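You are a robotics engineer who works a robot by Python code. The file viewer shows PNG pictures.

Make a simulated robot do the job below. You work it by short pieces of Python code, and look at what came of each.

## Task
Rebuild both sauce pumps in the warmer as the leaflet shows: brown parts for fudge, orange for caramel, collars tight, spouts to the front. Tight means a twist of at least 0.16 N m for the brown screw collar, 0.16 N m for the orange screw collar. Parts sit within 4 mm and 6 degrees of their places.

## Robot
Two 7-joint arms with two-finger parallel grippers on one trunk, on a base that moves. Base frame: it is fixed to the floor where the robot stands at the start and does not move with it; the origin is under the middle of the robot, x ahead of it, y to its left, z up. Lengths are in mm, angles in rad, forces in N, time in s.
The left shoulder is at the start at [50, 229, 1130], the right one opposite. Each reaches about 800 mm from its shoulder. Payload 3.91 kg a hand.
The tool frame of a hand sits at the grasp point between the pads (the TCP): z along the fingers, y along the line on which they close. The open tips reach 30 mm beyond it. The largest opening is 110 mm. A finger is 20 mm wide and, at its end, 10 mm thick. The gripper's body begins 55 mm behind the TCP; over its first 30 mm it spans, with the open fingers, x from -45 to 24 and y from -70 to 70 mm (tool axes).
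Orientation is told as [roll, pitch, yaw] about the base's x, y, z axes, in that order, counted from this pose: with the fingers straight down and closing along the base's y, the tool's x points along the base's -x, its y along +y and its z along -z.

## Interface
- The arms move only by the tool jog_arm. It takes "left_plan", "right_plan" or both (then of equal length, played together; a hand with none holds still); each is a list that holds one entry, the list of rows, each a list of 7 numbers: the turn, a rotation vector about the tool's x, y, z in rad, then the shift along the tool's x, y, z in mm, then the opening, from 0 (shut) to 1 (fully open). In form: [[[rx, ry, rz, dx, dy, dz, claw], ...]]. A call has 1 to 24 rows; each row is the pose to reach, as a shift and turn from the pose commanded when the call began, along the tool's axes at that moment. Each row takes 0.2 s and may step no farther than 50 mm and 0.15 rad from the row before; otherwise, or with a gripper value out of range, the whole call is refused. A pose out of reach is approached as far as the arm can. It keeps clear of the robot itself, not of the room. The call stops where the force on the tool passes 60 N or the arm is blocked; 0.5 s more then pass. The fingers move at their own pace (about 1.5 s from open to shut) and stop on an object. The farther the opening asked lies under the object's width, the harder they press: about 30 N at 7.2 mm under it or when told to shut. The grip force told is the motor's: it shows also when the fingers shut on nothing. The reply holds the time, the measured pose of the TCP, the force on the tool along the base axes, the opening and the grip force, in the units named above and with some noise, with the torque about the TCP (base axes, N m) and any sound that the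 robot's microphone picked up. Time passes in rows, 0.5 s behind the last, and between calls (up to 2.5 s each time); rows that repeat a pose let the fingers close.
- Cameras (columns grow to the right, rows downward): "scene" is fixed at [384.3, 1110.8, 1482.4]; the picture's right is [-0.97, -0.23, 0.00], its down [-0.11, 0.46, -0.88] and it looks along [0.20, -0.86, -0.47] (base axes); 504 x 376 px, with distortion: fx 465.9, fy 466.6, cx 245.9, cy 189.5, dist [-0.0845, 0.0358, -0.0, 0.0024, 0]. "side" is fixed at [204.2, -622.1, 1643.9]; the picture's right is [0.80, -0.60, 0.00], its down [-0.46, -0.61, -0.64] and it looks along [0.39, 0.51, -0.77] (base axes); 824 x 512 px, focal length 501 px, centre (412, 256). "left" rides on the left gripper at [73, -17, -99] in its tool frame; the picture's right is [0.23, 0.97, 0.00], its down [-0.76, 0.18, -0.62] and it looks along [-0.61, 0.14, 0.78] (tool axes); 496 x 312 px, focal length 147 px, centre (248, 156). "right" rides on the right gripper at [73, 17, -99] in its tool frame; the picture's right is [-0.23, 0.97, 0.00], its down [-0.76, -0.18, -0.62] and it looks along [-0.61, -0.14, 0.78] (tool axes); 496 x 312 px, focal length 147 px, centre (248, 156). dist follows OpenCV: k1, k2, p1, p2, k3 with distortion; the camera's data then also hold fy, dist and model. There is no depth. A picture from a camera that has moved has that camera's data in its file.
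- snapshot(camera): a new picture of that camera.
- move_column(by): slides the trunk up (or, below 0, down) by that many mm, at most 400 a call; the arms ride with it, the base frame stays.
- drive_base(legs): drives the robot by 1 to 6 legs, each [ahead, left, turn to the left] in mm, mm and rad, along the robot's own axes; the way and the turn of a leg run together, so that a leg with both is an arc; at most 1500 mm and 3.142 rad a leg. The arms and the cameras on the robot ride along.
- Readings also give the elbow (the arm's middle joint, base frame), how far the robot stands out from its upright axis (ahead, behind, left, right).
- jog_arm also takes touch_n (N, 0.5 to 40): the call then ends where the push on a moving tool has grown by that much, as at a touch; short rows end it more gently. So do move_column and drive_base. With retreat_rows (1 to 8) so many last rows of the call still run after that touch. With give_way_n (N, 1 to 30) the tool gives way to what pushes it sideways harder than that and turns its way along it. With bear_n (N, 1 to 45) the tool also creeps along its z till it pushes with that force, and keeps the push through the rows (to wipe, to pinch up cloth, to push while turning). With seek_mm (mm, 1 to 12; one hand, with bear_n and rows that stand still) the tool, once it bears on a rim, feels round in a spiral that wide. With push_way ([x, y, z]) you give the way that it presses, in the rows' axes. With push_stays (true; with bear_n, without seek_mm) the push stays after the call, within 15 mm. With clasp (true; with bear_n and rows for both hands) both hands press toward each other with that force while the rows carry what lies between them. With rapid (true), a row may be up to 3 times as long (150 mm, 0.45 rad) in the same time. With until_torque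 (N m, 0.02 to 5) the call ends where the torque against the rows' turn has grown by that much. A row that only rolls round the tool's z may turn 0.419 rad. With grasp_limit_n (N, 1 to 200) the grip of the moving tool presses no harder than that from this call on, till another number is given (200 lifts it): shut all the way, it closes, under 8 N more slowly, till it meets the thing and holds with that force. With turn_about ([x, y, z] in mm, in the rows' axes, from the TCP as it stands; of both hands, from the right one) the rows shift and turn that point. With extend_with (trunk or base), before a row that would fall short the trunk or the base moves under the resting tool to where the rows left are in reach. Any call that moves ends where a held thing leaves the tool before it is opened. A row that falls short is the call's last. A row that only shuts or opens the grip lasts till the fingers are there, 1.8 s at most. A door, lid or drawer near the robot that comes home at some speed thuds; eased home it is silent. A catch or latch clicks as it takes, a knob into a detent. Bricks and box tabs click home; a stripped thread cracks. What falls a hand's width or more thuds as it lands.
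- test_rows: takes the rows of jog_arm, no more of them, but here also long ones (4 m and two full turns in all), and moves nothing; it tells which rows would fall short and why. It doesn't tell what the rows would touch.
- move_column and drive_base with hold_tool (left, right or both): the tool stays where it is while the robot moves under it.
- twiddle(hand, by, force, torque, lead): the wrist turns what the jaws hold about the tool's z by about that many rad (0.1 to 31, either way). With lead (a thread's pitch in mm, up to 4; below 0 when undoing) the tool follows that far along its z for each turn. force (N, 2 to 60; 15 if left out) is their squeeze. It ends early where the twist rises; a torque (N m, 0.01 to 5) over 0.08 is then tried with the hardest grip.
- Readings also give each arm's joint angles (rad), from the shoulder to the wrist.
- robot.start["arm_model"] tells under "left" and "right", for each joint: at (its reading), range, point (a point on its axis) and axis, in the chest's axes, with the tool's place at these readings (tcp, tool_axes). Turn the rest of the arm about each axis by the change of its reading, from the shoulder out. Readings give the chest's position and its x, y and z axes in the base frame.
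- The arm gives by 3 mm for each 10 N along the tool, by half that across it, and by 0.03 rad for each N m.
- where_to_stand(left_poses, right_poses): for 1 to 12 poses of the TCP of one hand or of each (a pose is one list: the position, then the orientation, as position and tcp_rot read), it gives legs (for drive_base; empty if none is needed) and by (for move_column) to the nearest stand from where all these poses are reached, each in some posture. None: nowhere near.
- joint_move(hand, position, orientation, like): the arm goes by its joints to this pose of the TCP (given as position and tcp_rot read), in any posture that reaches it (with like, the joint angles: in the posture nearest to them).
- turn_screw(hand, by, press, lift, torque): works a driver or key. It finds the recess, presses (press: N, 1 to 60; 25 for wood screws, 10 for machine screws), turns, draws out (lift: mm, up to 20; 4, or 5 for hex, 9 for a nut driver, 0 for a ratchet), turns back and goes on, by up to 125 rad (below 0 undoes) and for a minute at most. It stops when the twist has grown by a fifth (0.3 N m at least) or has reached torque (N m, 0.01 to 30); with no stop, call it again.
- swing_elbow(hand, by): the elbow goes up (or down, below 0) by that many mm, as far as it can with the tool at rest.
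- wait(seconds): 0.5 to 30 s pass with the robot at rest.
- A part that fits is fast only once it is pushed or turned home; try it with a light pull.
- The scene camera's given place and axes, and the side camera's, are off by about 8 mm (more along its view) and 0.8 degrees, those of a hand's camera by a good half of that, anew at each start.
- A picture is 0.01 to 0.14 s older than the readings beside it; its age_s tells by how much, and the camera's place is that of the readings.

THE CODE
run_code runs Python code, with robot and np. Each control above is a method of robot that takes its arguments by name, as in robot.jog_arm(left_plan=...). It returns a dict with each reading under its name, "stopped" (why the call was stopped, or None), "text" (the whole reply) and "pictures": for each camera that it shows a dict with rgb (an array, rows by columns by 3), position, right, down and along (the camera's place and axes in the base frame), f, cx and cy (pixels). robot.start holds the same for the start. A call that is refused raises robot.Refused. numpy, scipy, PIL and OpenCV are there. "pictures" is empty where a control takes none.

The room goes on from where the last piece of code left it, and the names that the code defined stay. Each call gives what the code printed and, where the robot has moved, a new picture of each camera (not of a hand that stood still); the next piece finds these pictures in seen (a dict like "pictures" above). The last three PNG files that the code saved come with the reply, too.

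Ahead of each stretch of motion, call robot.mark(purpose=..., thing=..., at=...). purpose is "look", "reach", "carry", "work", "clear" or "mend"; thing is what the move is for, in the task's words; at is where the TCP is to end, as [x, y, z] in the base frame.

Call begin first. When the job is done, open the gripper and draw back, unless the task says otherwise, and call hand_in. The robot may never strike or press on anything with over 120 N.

Request:
begin()

```text
The code runs in /workdir/runs/start0.
time: 0.0
left_position: [546.7, 190.3, 1089.3]
left_tcp_rot: [0.0, 0.001, 0.0]
left_wrist_force: [1.1, -0.8, -0.4]
left_moment: [-0.02, 0.0, -0.02]
left_gripper_width: 110.1
left_gripper_force: 0.0
left_joint angles: [1.812, 0.529, -1.48, 1.232, -1.44, 1.84, -2.41]
left_elbow: [317.6, 368.0, 1201.3]
right_position: [317.9, -150.7, 1117.9]
right_tcp_rot: [0.001, 0.001, 0.0]
right_wrist_force: [0.0, -0.8, 0.0]
right_moment: [0.02, 0.0, -0.01]
right_gripper_width: 110.0
right_gripper_force: 0.2
right_joint angles: [1.709, 0.71, -1.058, 2.124, -1.131, 2.011, -1.599]
right_elbow: [293.0, -417.4, 1175.3]
trunk travel left (down, up): [-350.0, 153.0]
robot x, y, heading: [-1.6, 0.0, 0.001]
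stands out: [596.0, 295.0, 433.0, 487.0]
chest position: [-0.5, 0.6, 1129.7]
chest axes: [[1.0, 0.0, 0.0], [0.0, 1.0, 0.0], [0.0, 0.0, 1.0]]
at 0 s; pictures: scene, right, left, side
```

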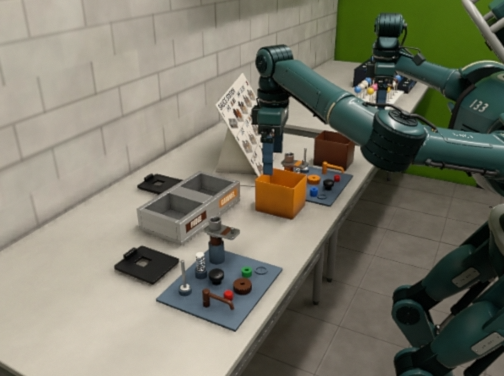

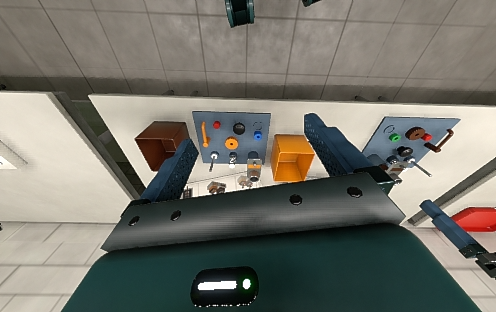

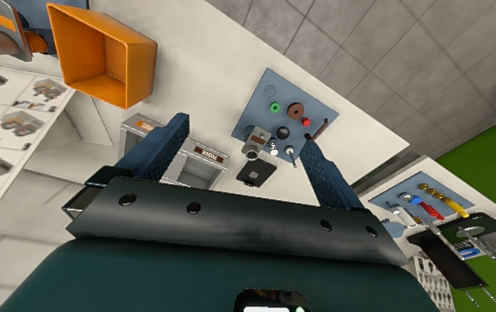

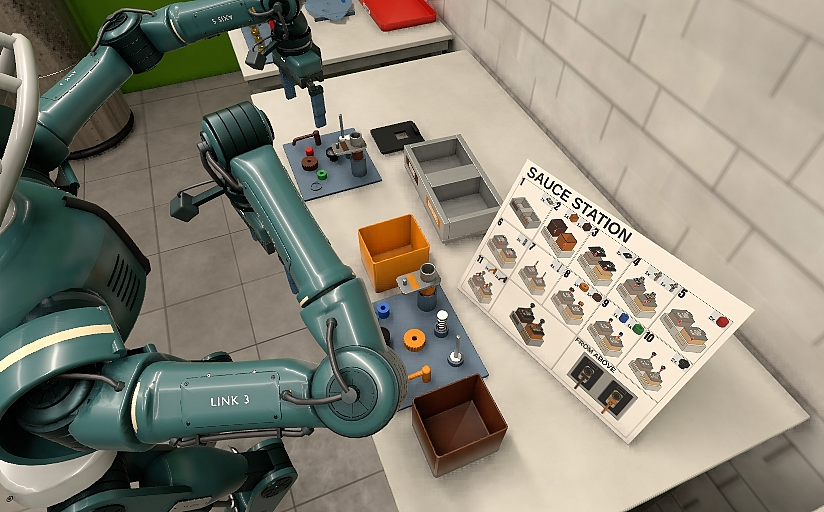

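```python
from PIL import Image
import cv2, json
P=robot.start['pictures']
for k,v in P.items():
    print(k, v['rgb'].shape, {a:b for a,b in v.items() if a!='rgb'})
print({k:v for k,v in robot.start.items() if k not in('pictures',)})
def crop(img,x0,y0,x1,y1,s,name):
    im=Image.fromarray(np.asarray(img).astype(np.uint8)).crop((x0,y0,x1,y1))
    im=im.resize((int((x1-x0)*s),int((y1-y0)*s)),Image.LANCZOS); im.save(name); return im
crop(P['side']['rgb'],450,150,760,450,4,'a.png')
crop(P['side']['rgb'],270,100,520,300,5,'b.png')
crop(P['scene']['rgb'],100,60,380,340,4.5,'c.png')
```

```text
scene (376, 504, 3) {'position': array([ 384.3, 1110.8, 1482.4]), 'right': array([-0.9728, -0.2315,  0.    ]), 'down': array([-0.1089,  0.4575, -0.8825]), 'along': array([ 0.2043, -0.8585, -0.4703]), 'f': 465.9, 'cx': 245.9, 'cy': 189.5, 'fy': 466.6, 'dist': array([-0.0845,  0.0358, -0.    ,  0.0024,  0.    ]), 'model': 'radial', 'age_s': 0.039}
right (312, 496, 3) {'position': array([ 246. , -132.4, 1217.1]), 'right': array([0.2269, 0.9739, 0.0011]), 'down': array([ 0.7618, -0.1782,  0.6229]), 'along': array([ 0.6069, -0.1405, -0.7823]), 'f': 146.6, 'cx': 248.0, 'cy': 156.0, 'age_s': 0.054}
left (312, 496, 3) {'position': array([ 473.1,  174. , 1188.4]), 'right': array([-0.2273,  0.9738,  0.0021]), 'down': array([0.7608, 0.1763, 0.6245]), 'along': array([ 0.6079,  0.1435, -0.781 ]), 'f': 146.6, 'cx': 248.0, 'cy': 156.0, 'age_s': 0.035}
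side (512, 824, 3) {'position': array([ 204.2, -622.1, 1643.9]), 'right': array([ 0.7989, -0.6015,  0.    ]), 'down': array([-0.4615, -0.613 , -0.6413]), 'along': array([ 0.3857,  0.5124, -0.7673]), 'f': 501.2, 'cx': 412.0, 'cy': 256.0, 'age_s': 0.029}
{'stopped': None, 'text': 'time: 0.0\nleft_position: [546.7, 190.3, 1089.3]\nleft_tcp_rot: [0.0, 0.001, 0.0]\nleft_wrist_force: [1.1, -0.8, -0.4]\nleft_moment: [-0.02, 0.0, -0.02]\nleft_gripper_width: 110.1\nleft_gripper_force: 0.0\nleft_joint angles: [1.812, 0.529, -1.48, 1.232, -1.44, 1.84, -2.41]\nleft_elbow: [317.6, 368.0, 1201.3]\nright_position: [317.9, -150.7, 1117.9]\nright_tcp_rot: [0.001, 0.001, 0.0]\nright_wrist_force: [0.0, -0.8, 0.0]\nright_moment: [0.02, 0.0, -0.01]\nright_gripper_width: 110.0\nright_gripper_force: 0.2\nright_joint angles: [1.709, 0.71, -1.058, 2.124, -1.131, 2.011, -1.599]\nright_elbow: [293.0, -417.4, 1175.3]\ntrunk travel left (down, up): [-350.0, 153.0]\nrobot x, y, heading: [-1.6, 0.0, 0.001]\nstands out: [596.0, 295.0, 433.0, 487.0]\nchest position: [-0.5, 0.6, 1129.7]\nchest axes: [[1.0, 0.0, 0.0], [0.0, 1.0, 0.0], [0.0, 0.0, 1.0]]', 'time': 0.0, 'left_position': [546.7, 190.3, 1089.3], 'left_tcp_rot': [0.0, 0.001, 0.0], 'left_wrist_force': [1.1, -0.8, -0.4], 'left_moment': [-0.02, 0.0, -0.02], 'left_gripper_width': 110.1, 'left_gripper_force': 0.0, 'left_joint angles': [1.812, 0.529, -1.48, 1.232, -1.44, 1.84, -2.41], 'left_elbow': [317.6, 368.0, 1201.3], 'right_position': [317.9, -150.7, 1117.9], 'right_tcp_rot': [0.001, 0.001, 0.0], 'right_wrist_force': [0.0, -0.8, 0.0], 'right_moment': [0.02, 0.0, -0.01], 'right_gripper_width': 110.0, 'right_gripper_force': 0.2, 'right_joint angles': [1.709, 0.71, -1.058, 2.124, -1.131, 2.011, -1.599], 'right_elbow': [293.0, -417.4, 1175.3], 'trunk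 travel left (down, up)': [-350.0, 153.0], 'robot x, y, heading': [-1.6, 0.0, 0.001], 'stands out': [596.0, 295.0, 433.0, 487.0], 'chest position': [-0.5, 0.6, 1129.7], 'chest axes': [[1.0, 0.0, 0.0], [0.0, 1.0, 0.0], [0.0, 0.0, 1.0]], 'arm_model': {'left': {'at': [1.81218, 0.52883, -1.48004, 1.23168, -1.44025, 1.83888, -2.411], 'range': [[-1.15192, 2.96706], [-0.40143, 2.56563], [-2.56563, 2.56563], [0.03491, 2.51327], [-2.86234, 2.86234], [-2.00713, 2.00713], [-3.00197, 3.00197]], 'point': [[50.0, 164.6, 0.0], [50.0, 229.0, 0.0], [128.0, 275.9, 19.2], [319.2, 368.2, 68.1], [400.9, 321.7, 96.1], [547.5, 190.6, 150.1], [547.5, 190.6, 95.1]], 'axis': [[0.0, -1.0, 0.0], [-0.239, 0.0, 0.971], [-0.8384, -0.5046, -0.2063], [0.2824, -0.0783, -0.9561], [-0.7186, 0.643, -0.2649], [0.6668, 0.7452, -0.0003], [0.0002, 0.0002, 1.0]], 'slides': [False, False, False, False, False, False, False], 'tcp': [547.5, 190.5, -39.9], 'tool_axes': [[-1.0, -0.0006, 0.0002], [-0.0006, 1.0, -0.0002], [-0.0002, -0.0002, -1.0]]}, 'right': {'at': [1.7092, 0.71, -1.05802, 2.12476, -1.13097, 2.00992, -1.59942], 'range': [[-1.15192, 2.96706], [-0.40143, 2.56563], [-2.56563, 2.56563], [0.03491, 2.51327], [-2.86234, 2.86234], [-2.00713, 2.00713], [-3.00197, 3.00197]], 'point': [[50.0, -164.6, 0.0], [50.0, -229.0, 0.0], [119.9, -289.6, 9.7], [292.8, -417.8, 43.7], [313.2, -335.1, 92.2], [318.5, -150.5, 178.9], [318.5, -150.5, 123.9]], 'axis': [[0.0, -1.0, 0.0], [0.138, 0.0, -0.9904], [0.7511, -0.6518, 0.1046], [-0.4369, -0.3721, 0.819], [0.0258, 0.9049, 0.4248], [-0.9996, 0.0287, -0.0004], [0.0004, -0.0004, -1.0]], 'slides': [False, False, False, False, False, False, False], 'tcp': [318.5, -150.6, -11.1], 'tool_axes': [[-1.0, 0.0, -0.0004], [0.0, 1.0, -0.0004], [0.0004, -0.0004, -1.0]]}}}
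at 0 s; pictures: a.png, b.png, c.png
```

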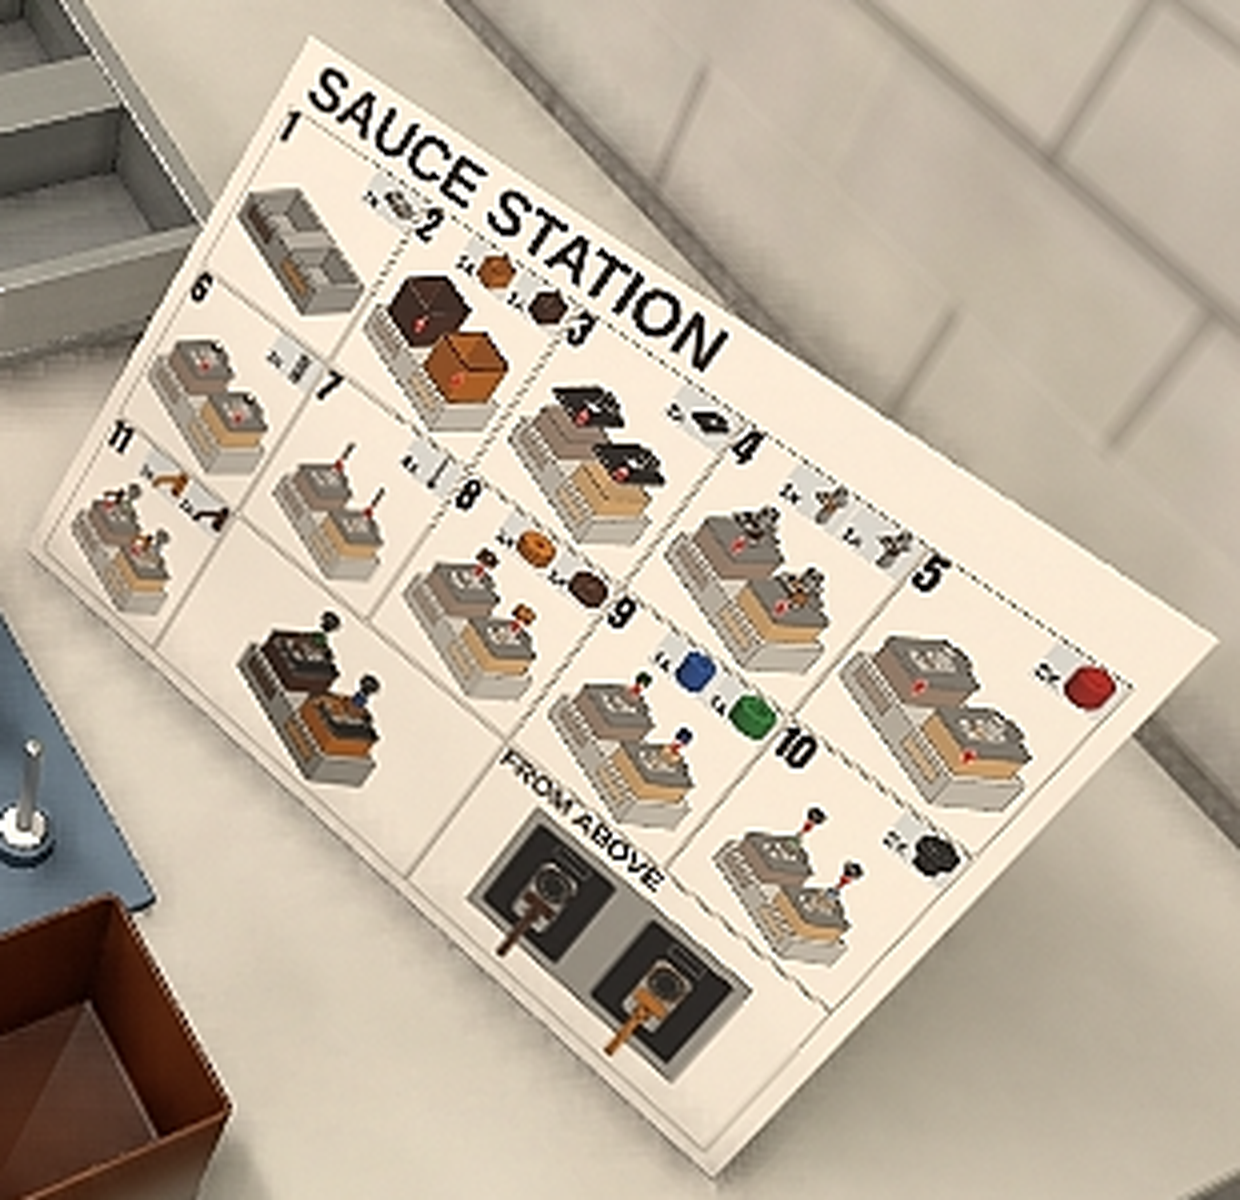

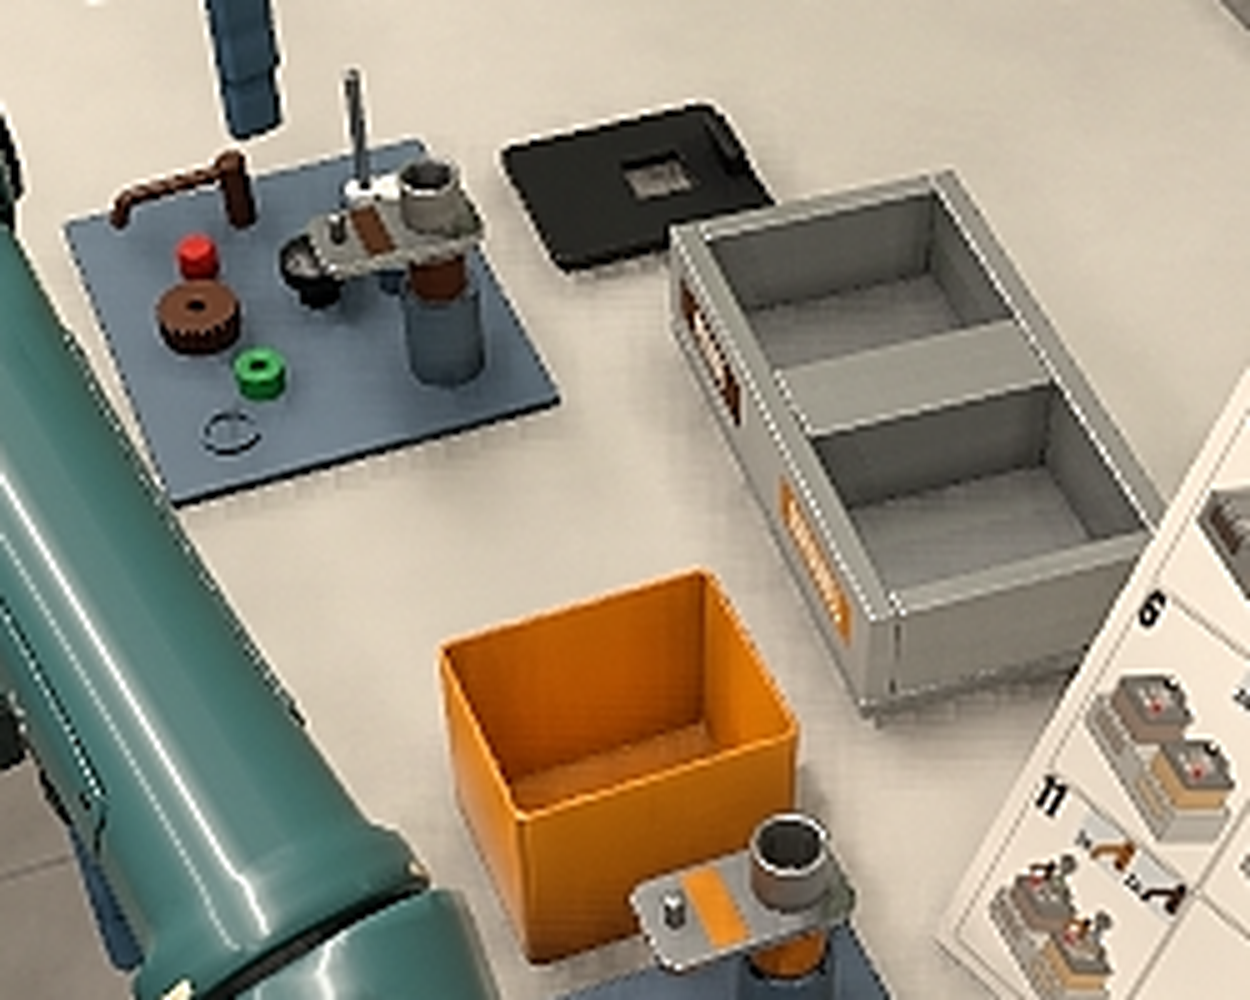

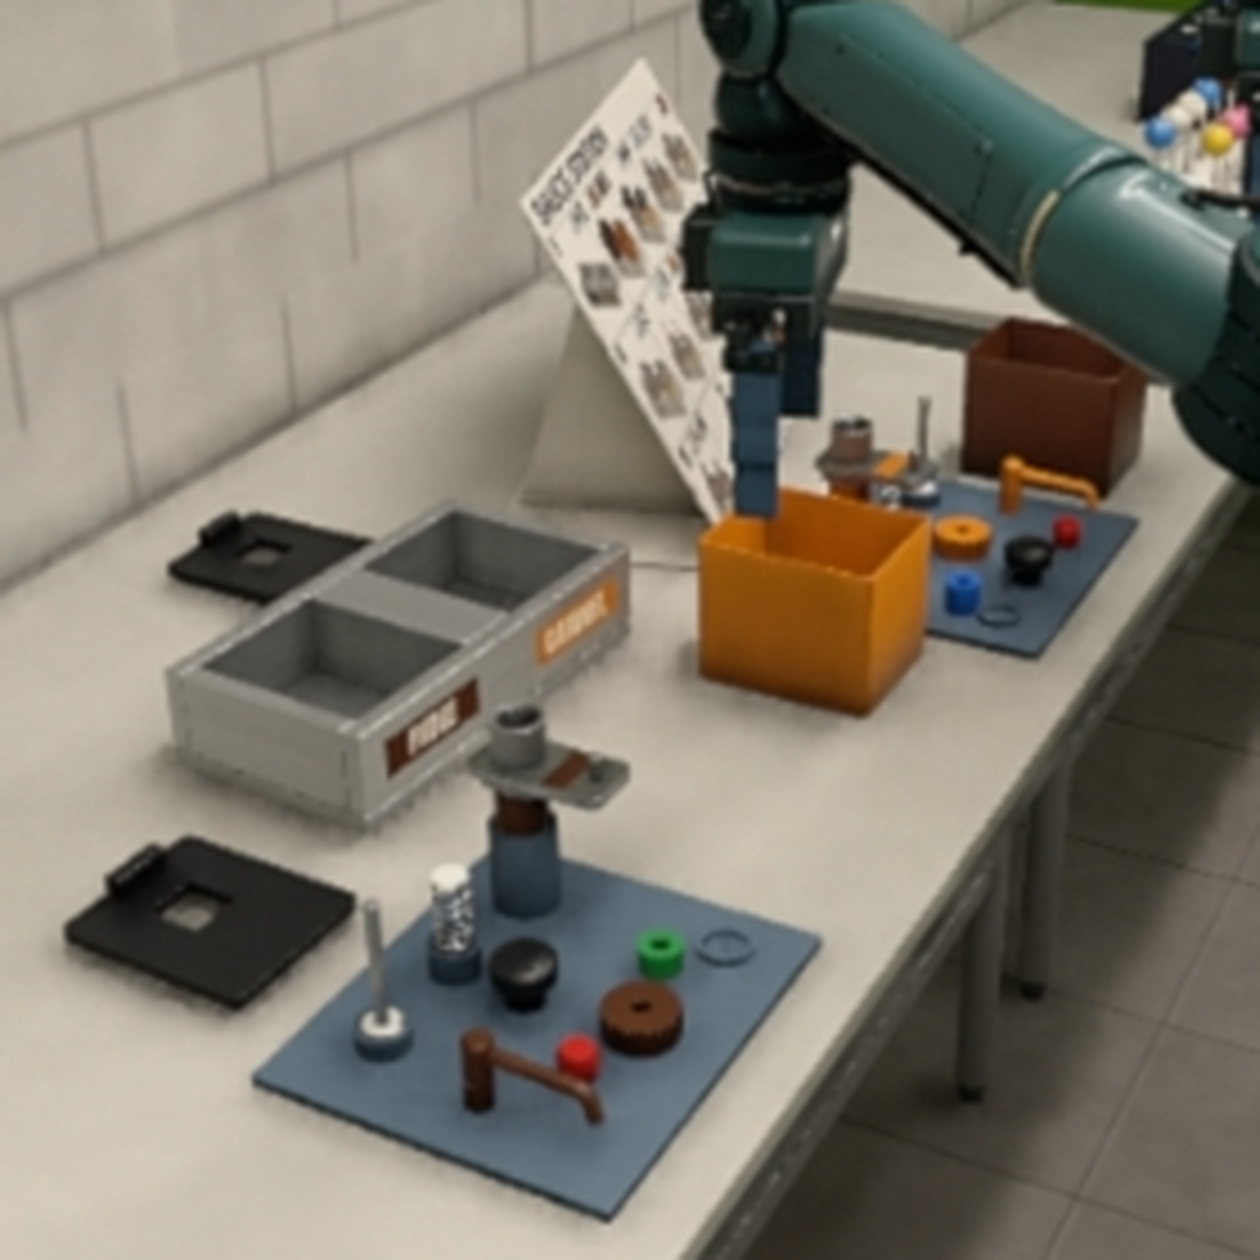

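```python
def snap(c,n=1):
    ims=[]
    for i in range(n):
        r=robot.snapshot(camera=c); p=r['pictures'][c]; ims.append(np.asarray(p['rgb']).astype(float))
    p=dict(p); p['rgb']=np.mean(ims,0); p['all']=ims
    return p
S=snap('side',12); C=snap('scene',12)
print(np.std(S['all'],0).mean(), np.std(C['all'],0).mean())
S0,C0=S,C
src=np.float32([[450+308/4,150+37/4],[450+1218/4,150+638/4],[450+714/4,150+1178/4],[450+27/4,150+552/4]])-0.5
W,H=1680,1188
M=cv2.getPerspectiveTransform(src,np.float32([[0,0],[W,0],[W,H],[0,H]]))
lf=cv2.warpPerspective(S['rgb'].astype(np.float32),M,(W,H),flags=cv2.INTER_LANCZOS4)
Image.fromarray(np.clip(lf,0,255).astype(np.uint8)).save('a.png')
```

```text
0.7054096337394983 0.7164771091038169
at 0 s; pictures: a.png
```

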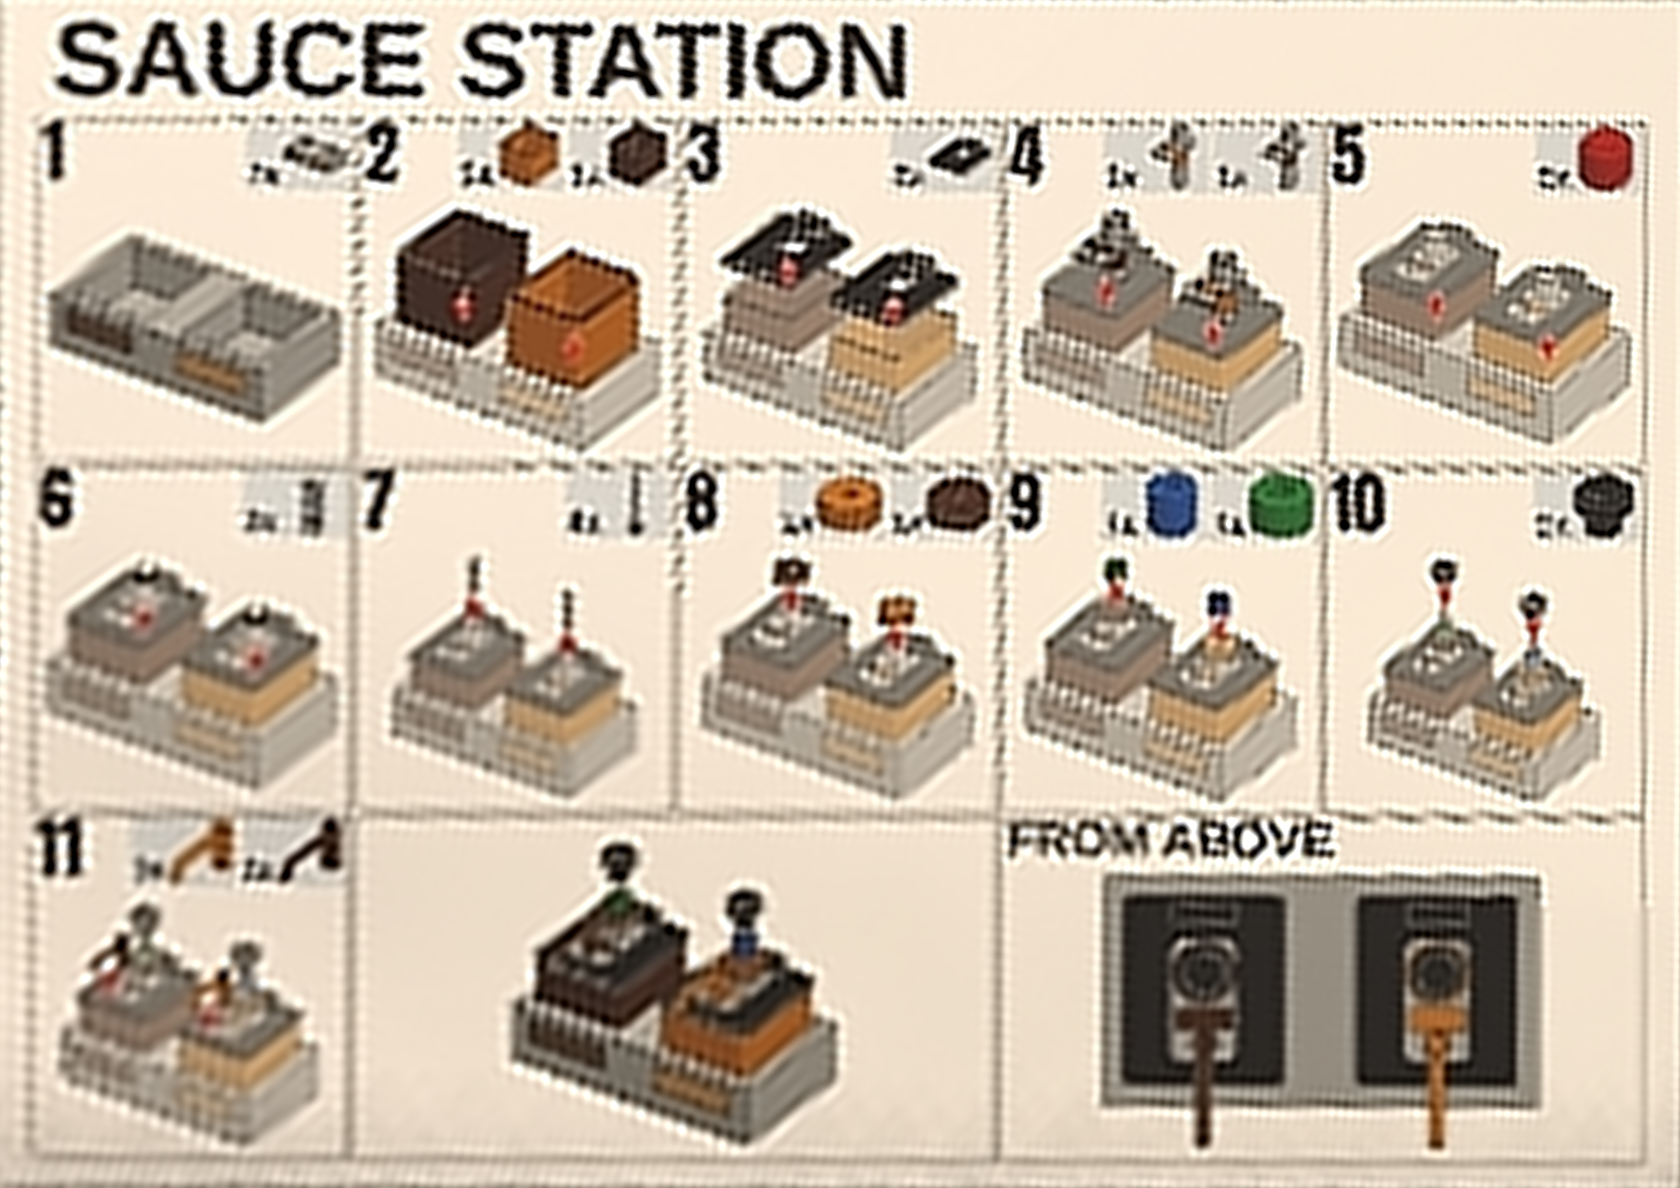

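```python
from PIL import ImageDraw
L0=snap('left',8); R0=snap('right',8)
def zoom(p,x0,y0,x1,y1,s,name,pts=None,step=10,gamma=1.0,lines=None):
    img=np.clip(np.asarray(p['rgb']).astype(float),0,255)
    if gamma!=1: img=255*(img/255)**gamma
    M=np.float32([[s,0,(-x0+0.5)*s-0.5],[0,s,(-y0+0.5)*s-0.5]])
    out=cv2.warpAffine(img.astype(np.float32),M,(int((x1-x0)*s),int((y1-y0)*s)),flags=cv2.INTER_CUBIC)
    im=Image.fromarray(np.clip(out,0,255).astype(np.uint8)); d=ImageDraw.Draw(im)
    # continuous coords: pixel i covers [i,i+1)
    for x in range(int(np.ceil(x0/step)*step),x1,step):
        d.line([((x-x0)*s,0),((x-x0)*s,8)],fill=(255,0,0)); d.text(((x-x0)*s+2,8),str(x),fill=(255,0,0))
    for y in range(int(np.ceil(y0/step)*step),y1,step):
        d.line([(0,(y-y0)*s),(8,(y-y0)*s)],fill=(255,0,0)); d.text((10,(y-y0)*s-5),str(y),fill=(255,0,0))
    if pts is not None:
        for q in pts:
            u,v=(q[0]-x0)*s,(q[1]-y0)*s
            d.line([(u-5,v),(u+5,v)],fill=(255,0,255)); d.line([(u,v-5),(u,v+5)],fill=(255,0,255))
    if lines is not None:
        for ln in lines:
            d.line([((q[0]-x0)*s,(q[1]-y0)*s) for q in ln],fill=(0,255,255))
    im.save(name); return im
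zoom(S0,270,110,410,210,10,'a.png')
zoom(S0,350,200,520,490,5,'b.png')
zoom(S0,360,110,520,250,9,'c.png')
```

```text
at 0 s; pictures: a.png, b.png, c.png
```

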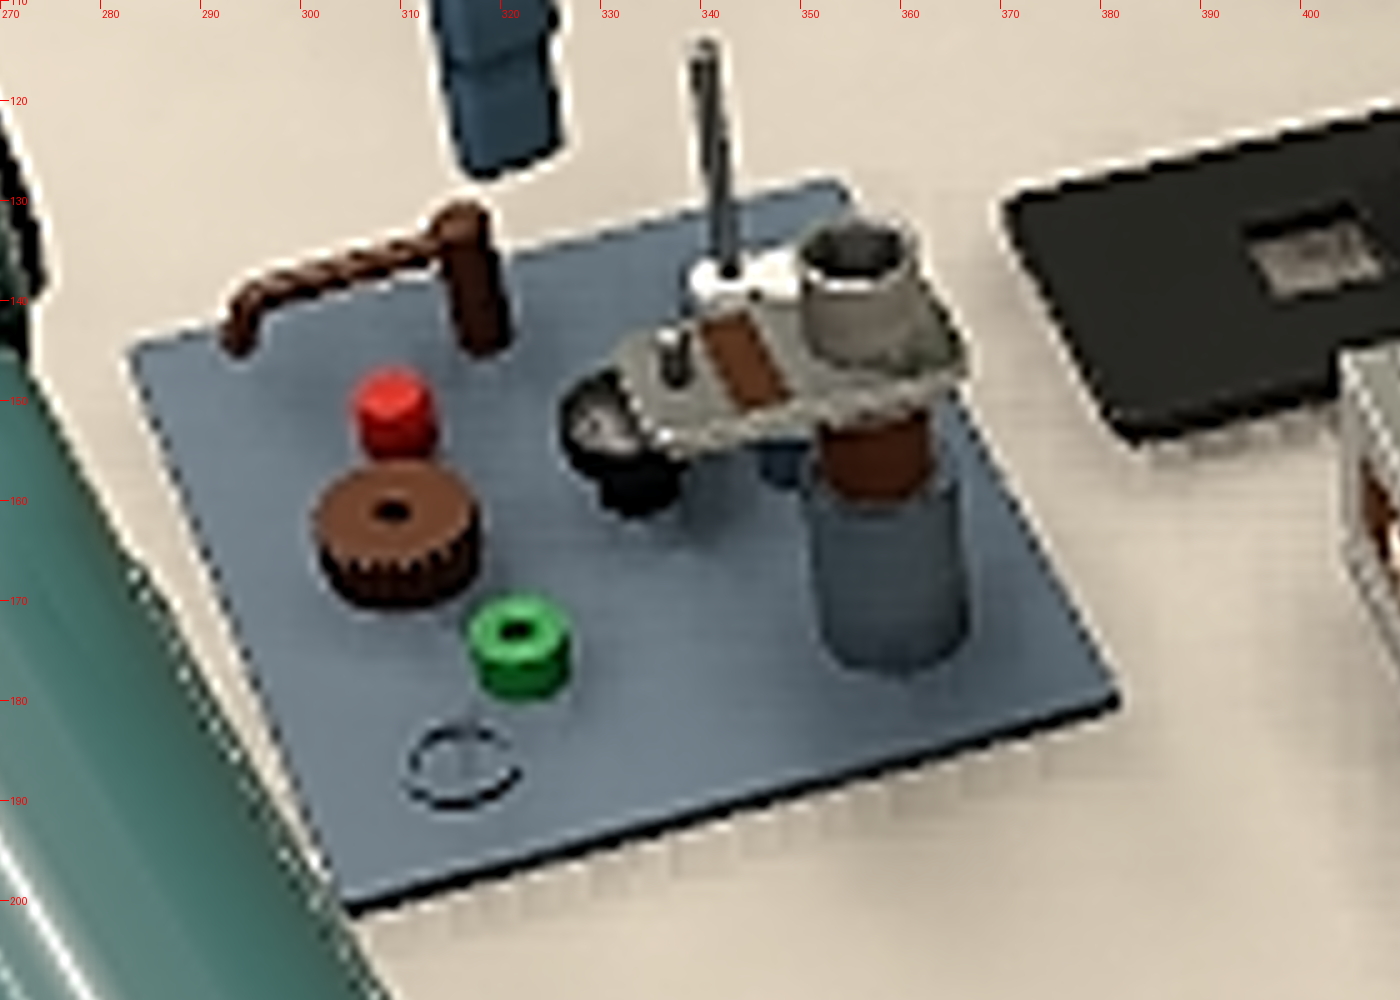

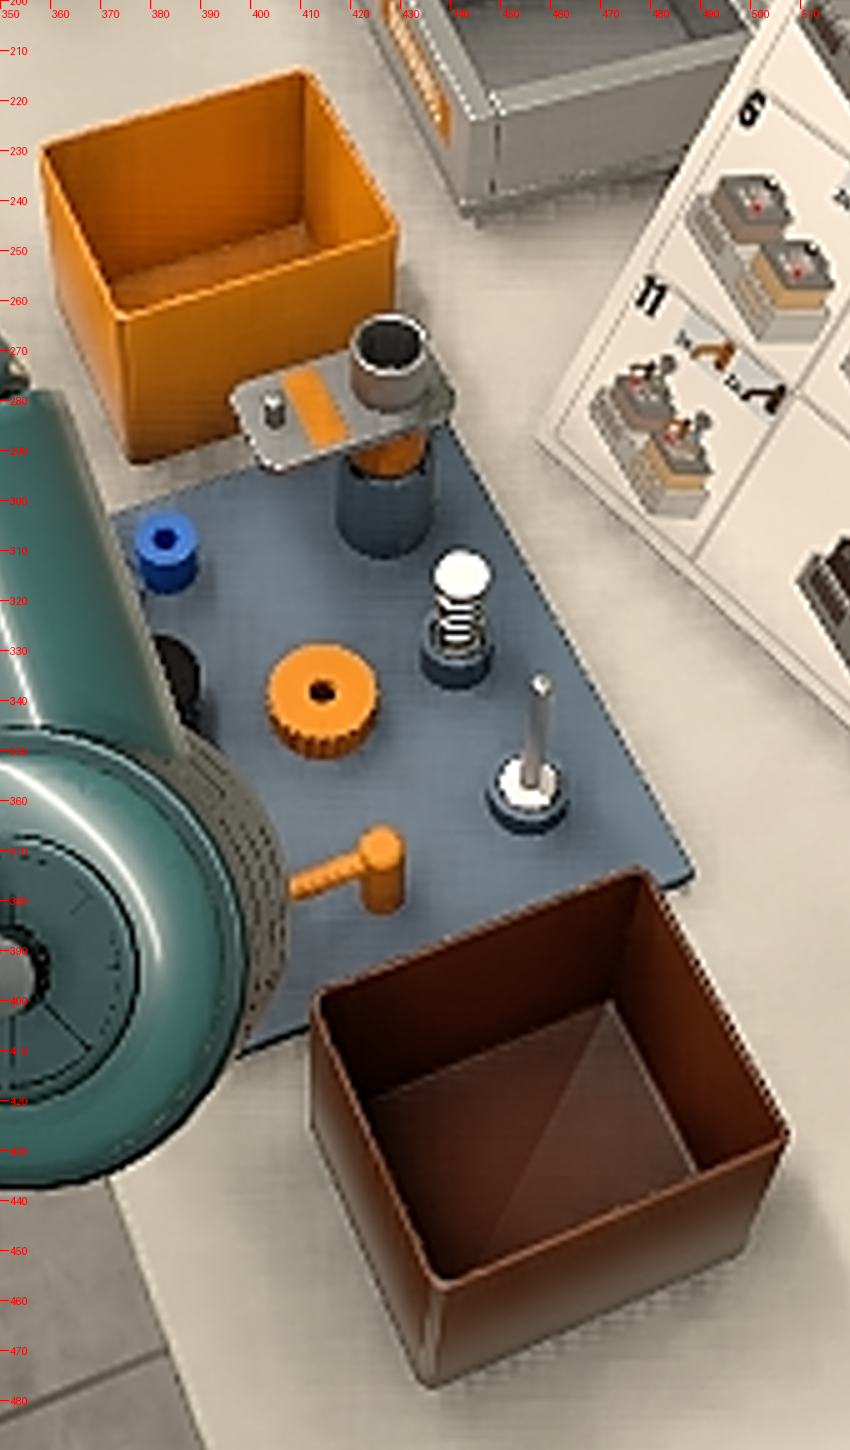

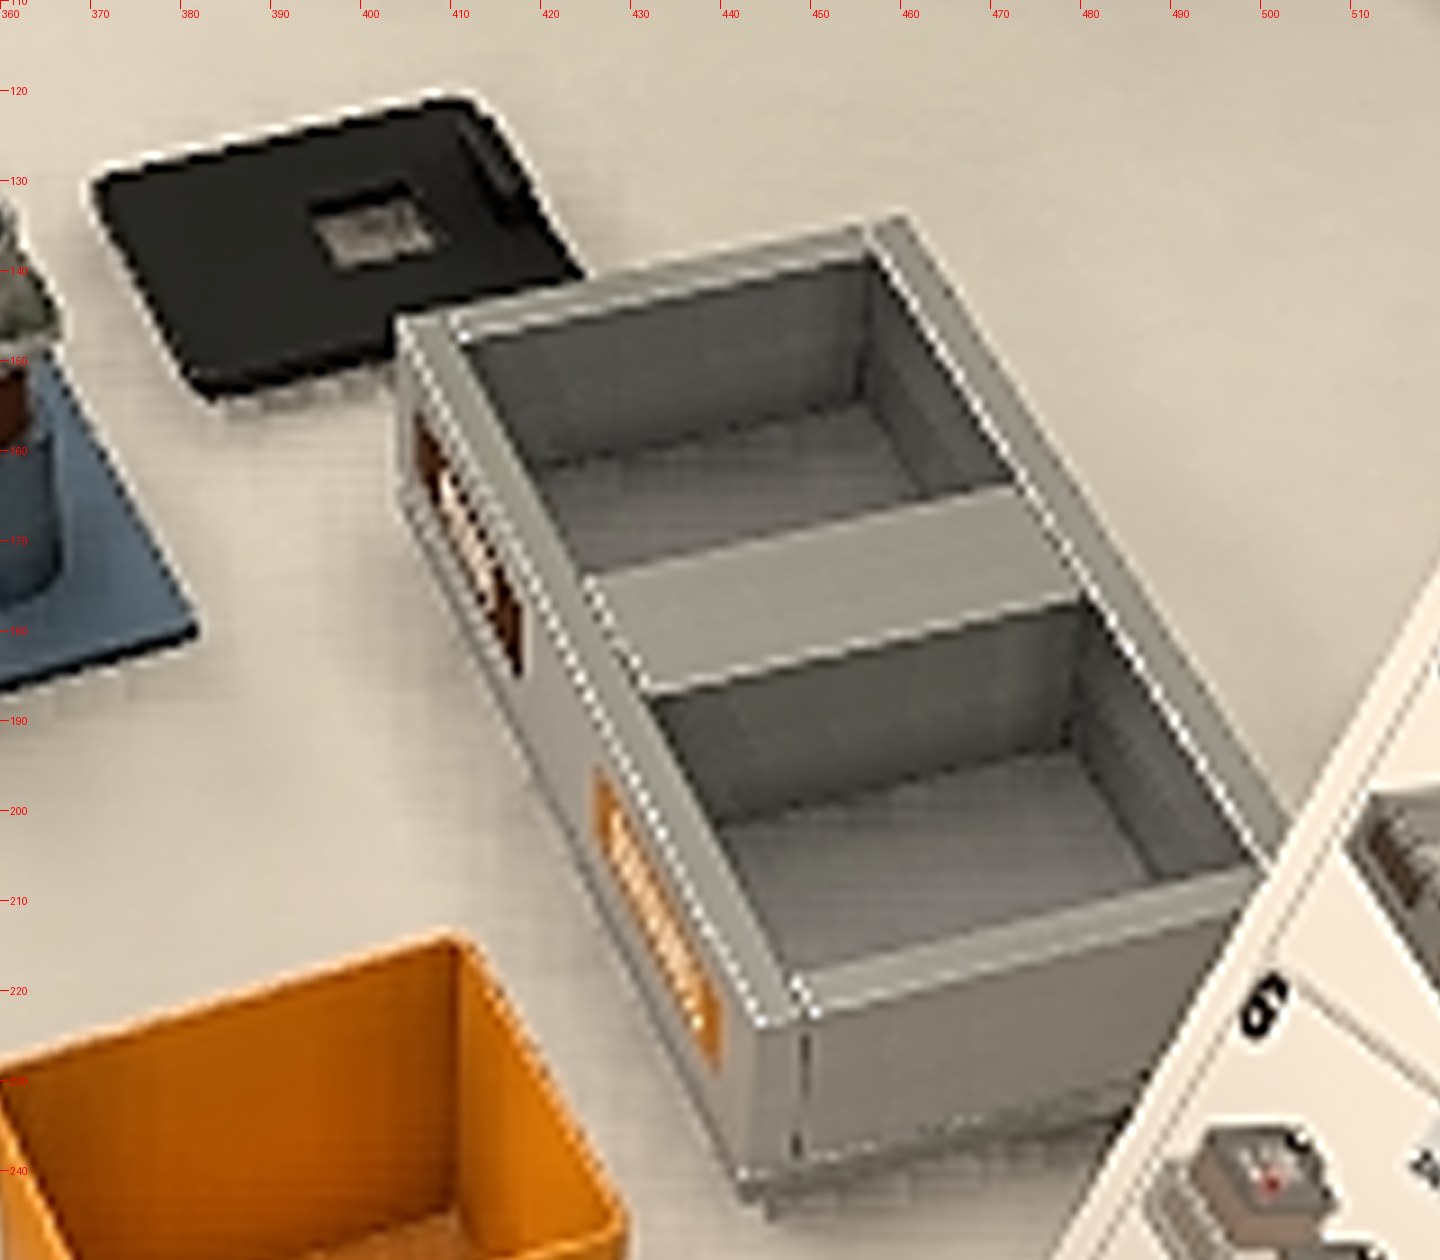

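```python
zoom(C0,105,205,290,340,8,'a.png')
zoom(C0,125,160,255,255,10,'b.png')
zoom(C0,245,120,365,230,11,'c.png')
```

```text
at 0 s; pictures: a.png, b.png, c.png
```

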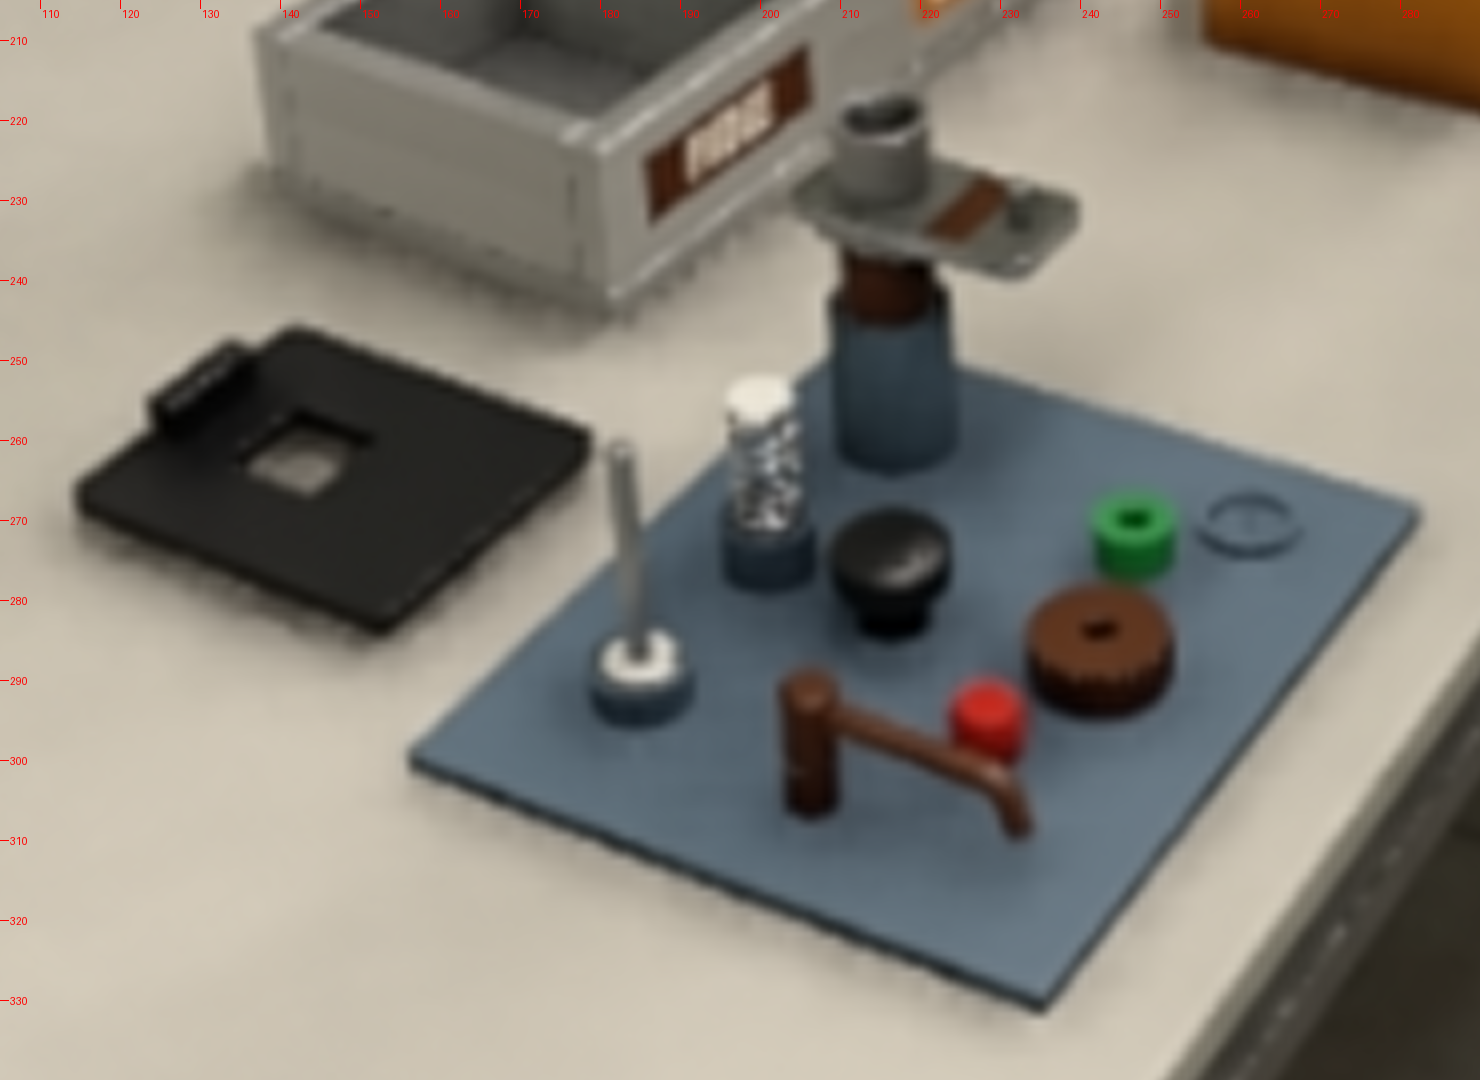

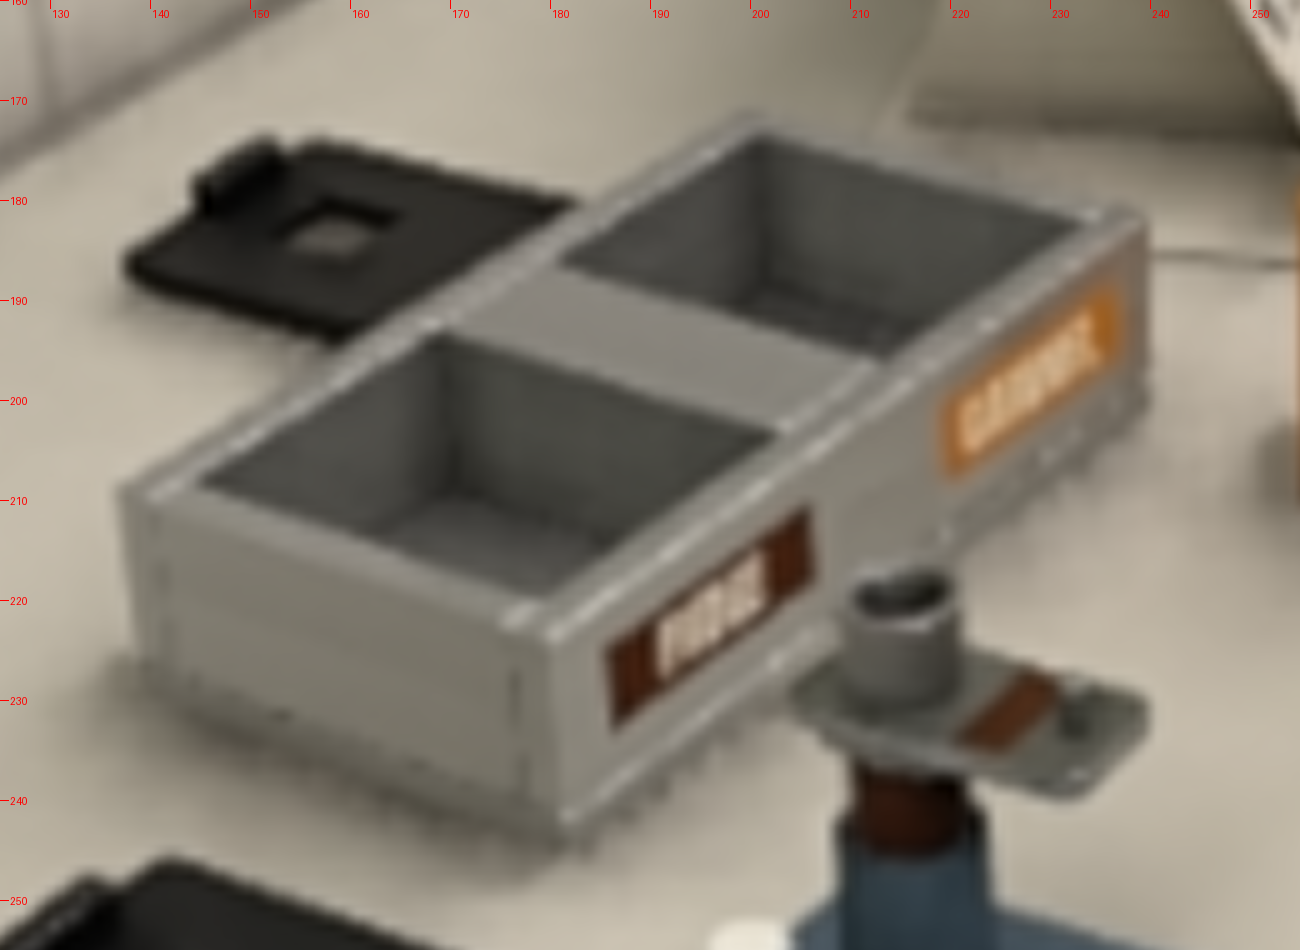

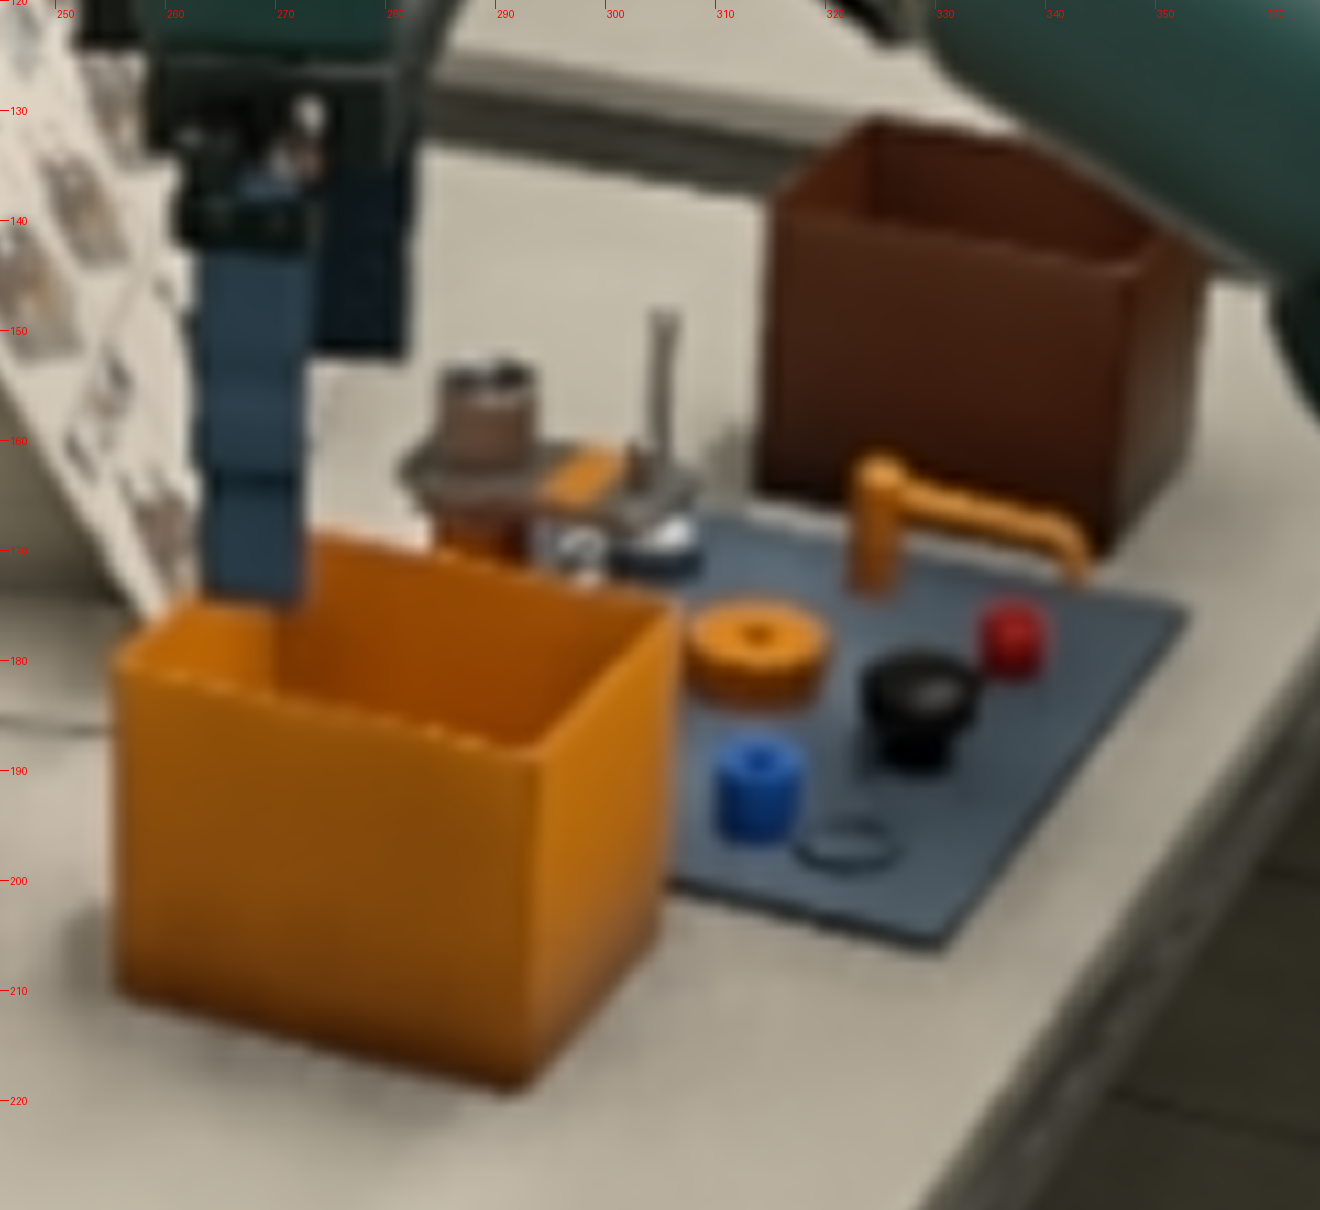

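```python
zoom(L0,220,55,350,195,9,'a.png')
zoom(R0,125,95,325,205,7.5,'b.png')
zoom(L0,0,0,240,200,6,'c.png')
```

```text
at 0 s; pictures: a.png, b.png, c.png
```

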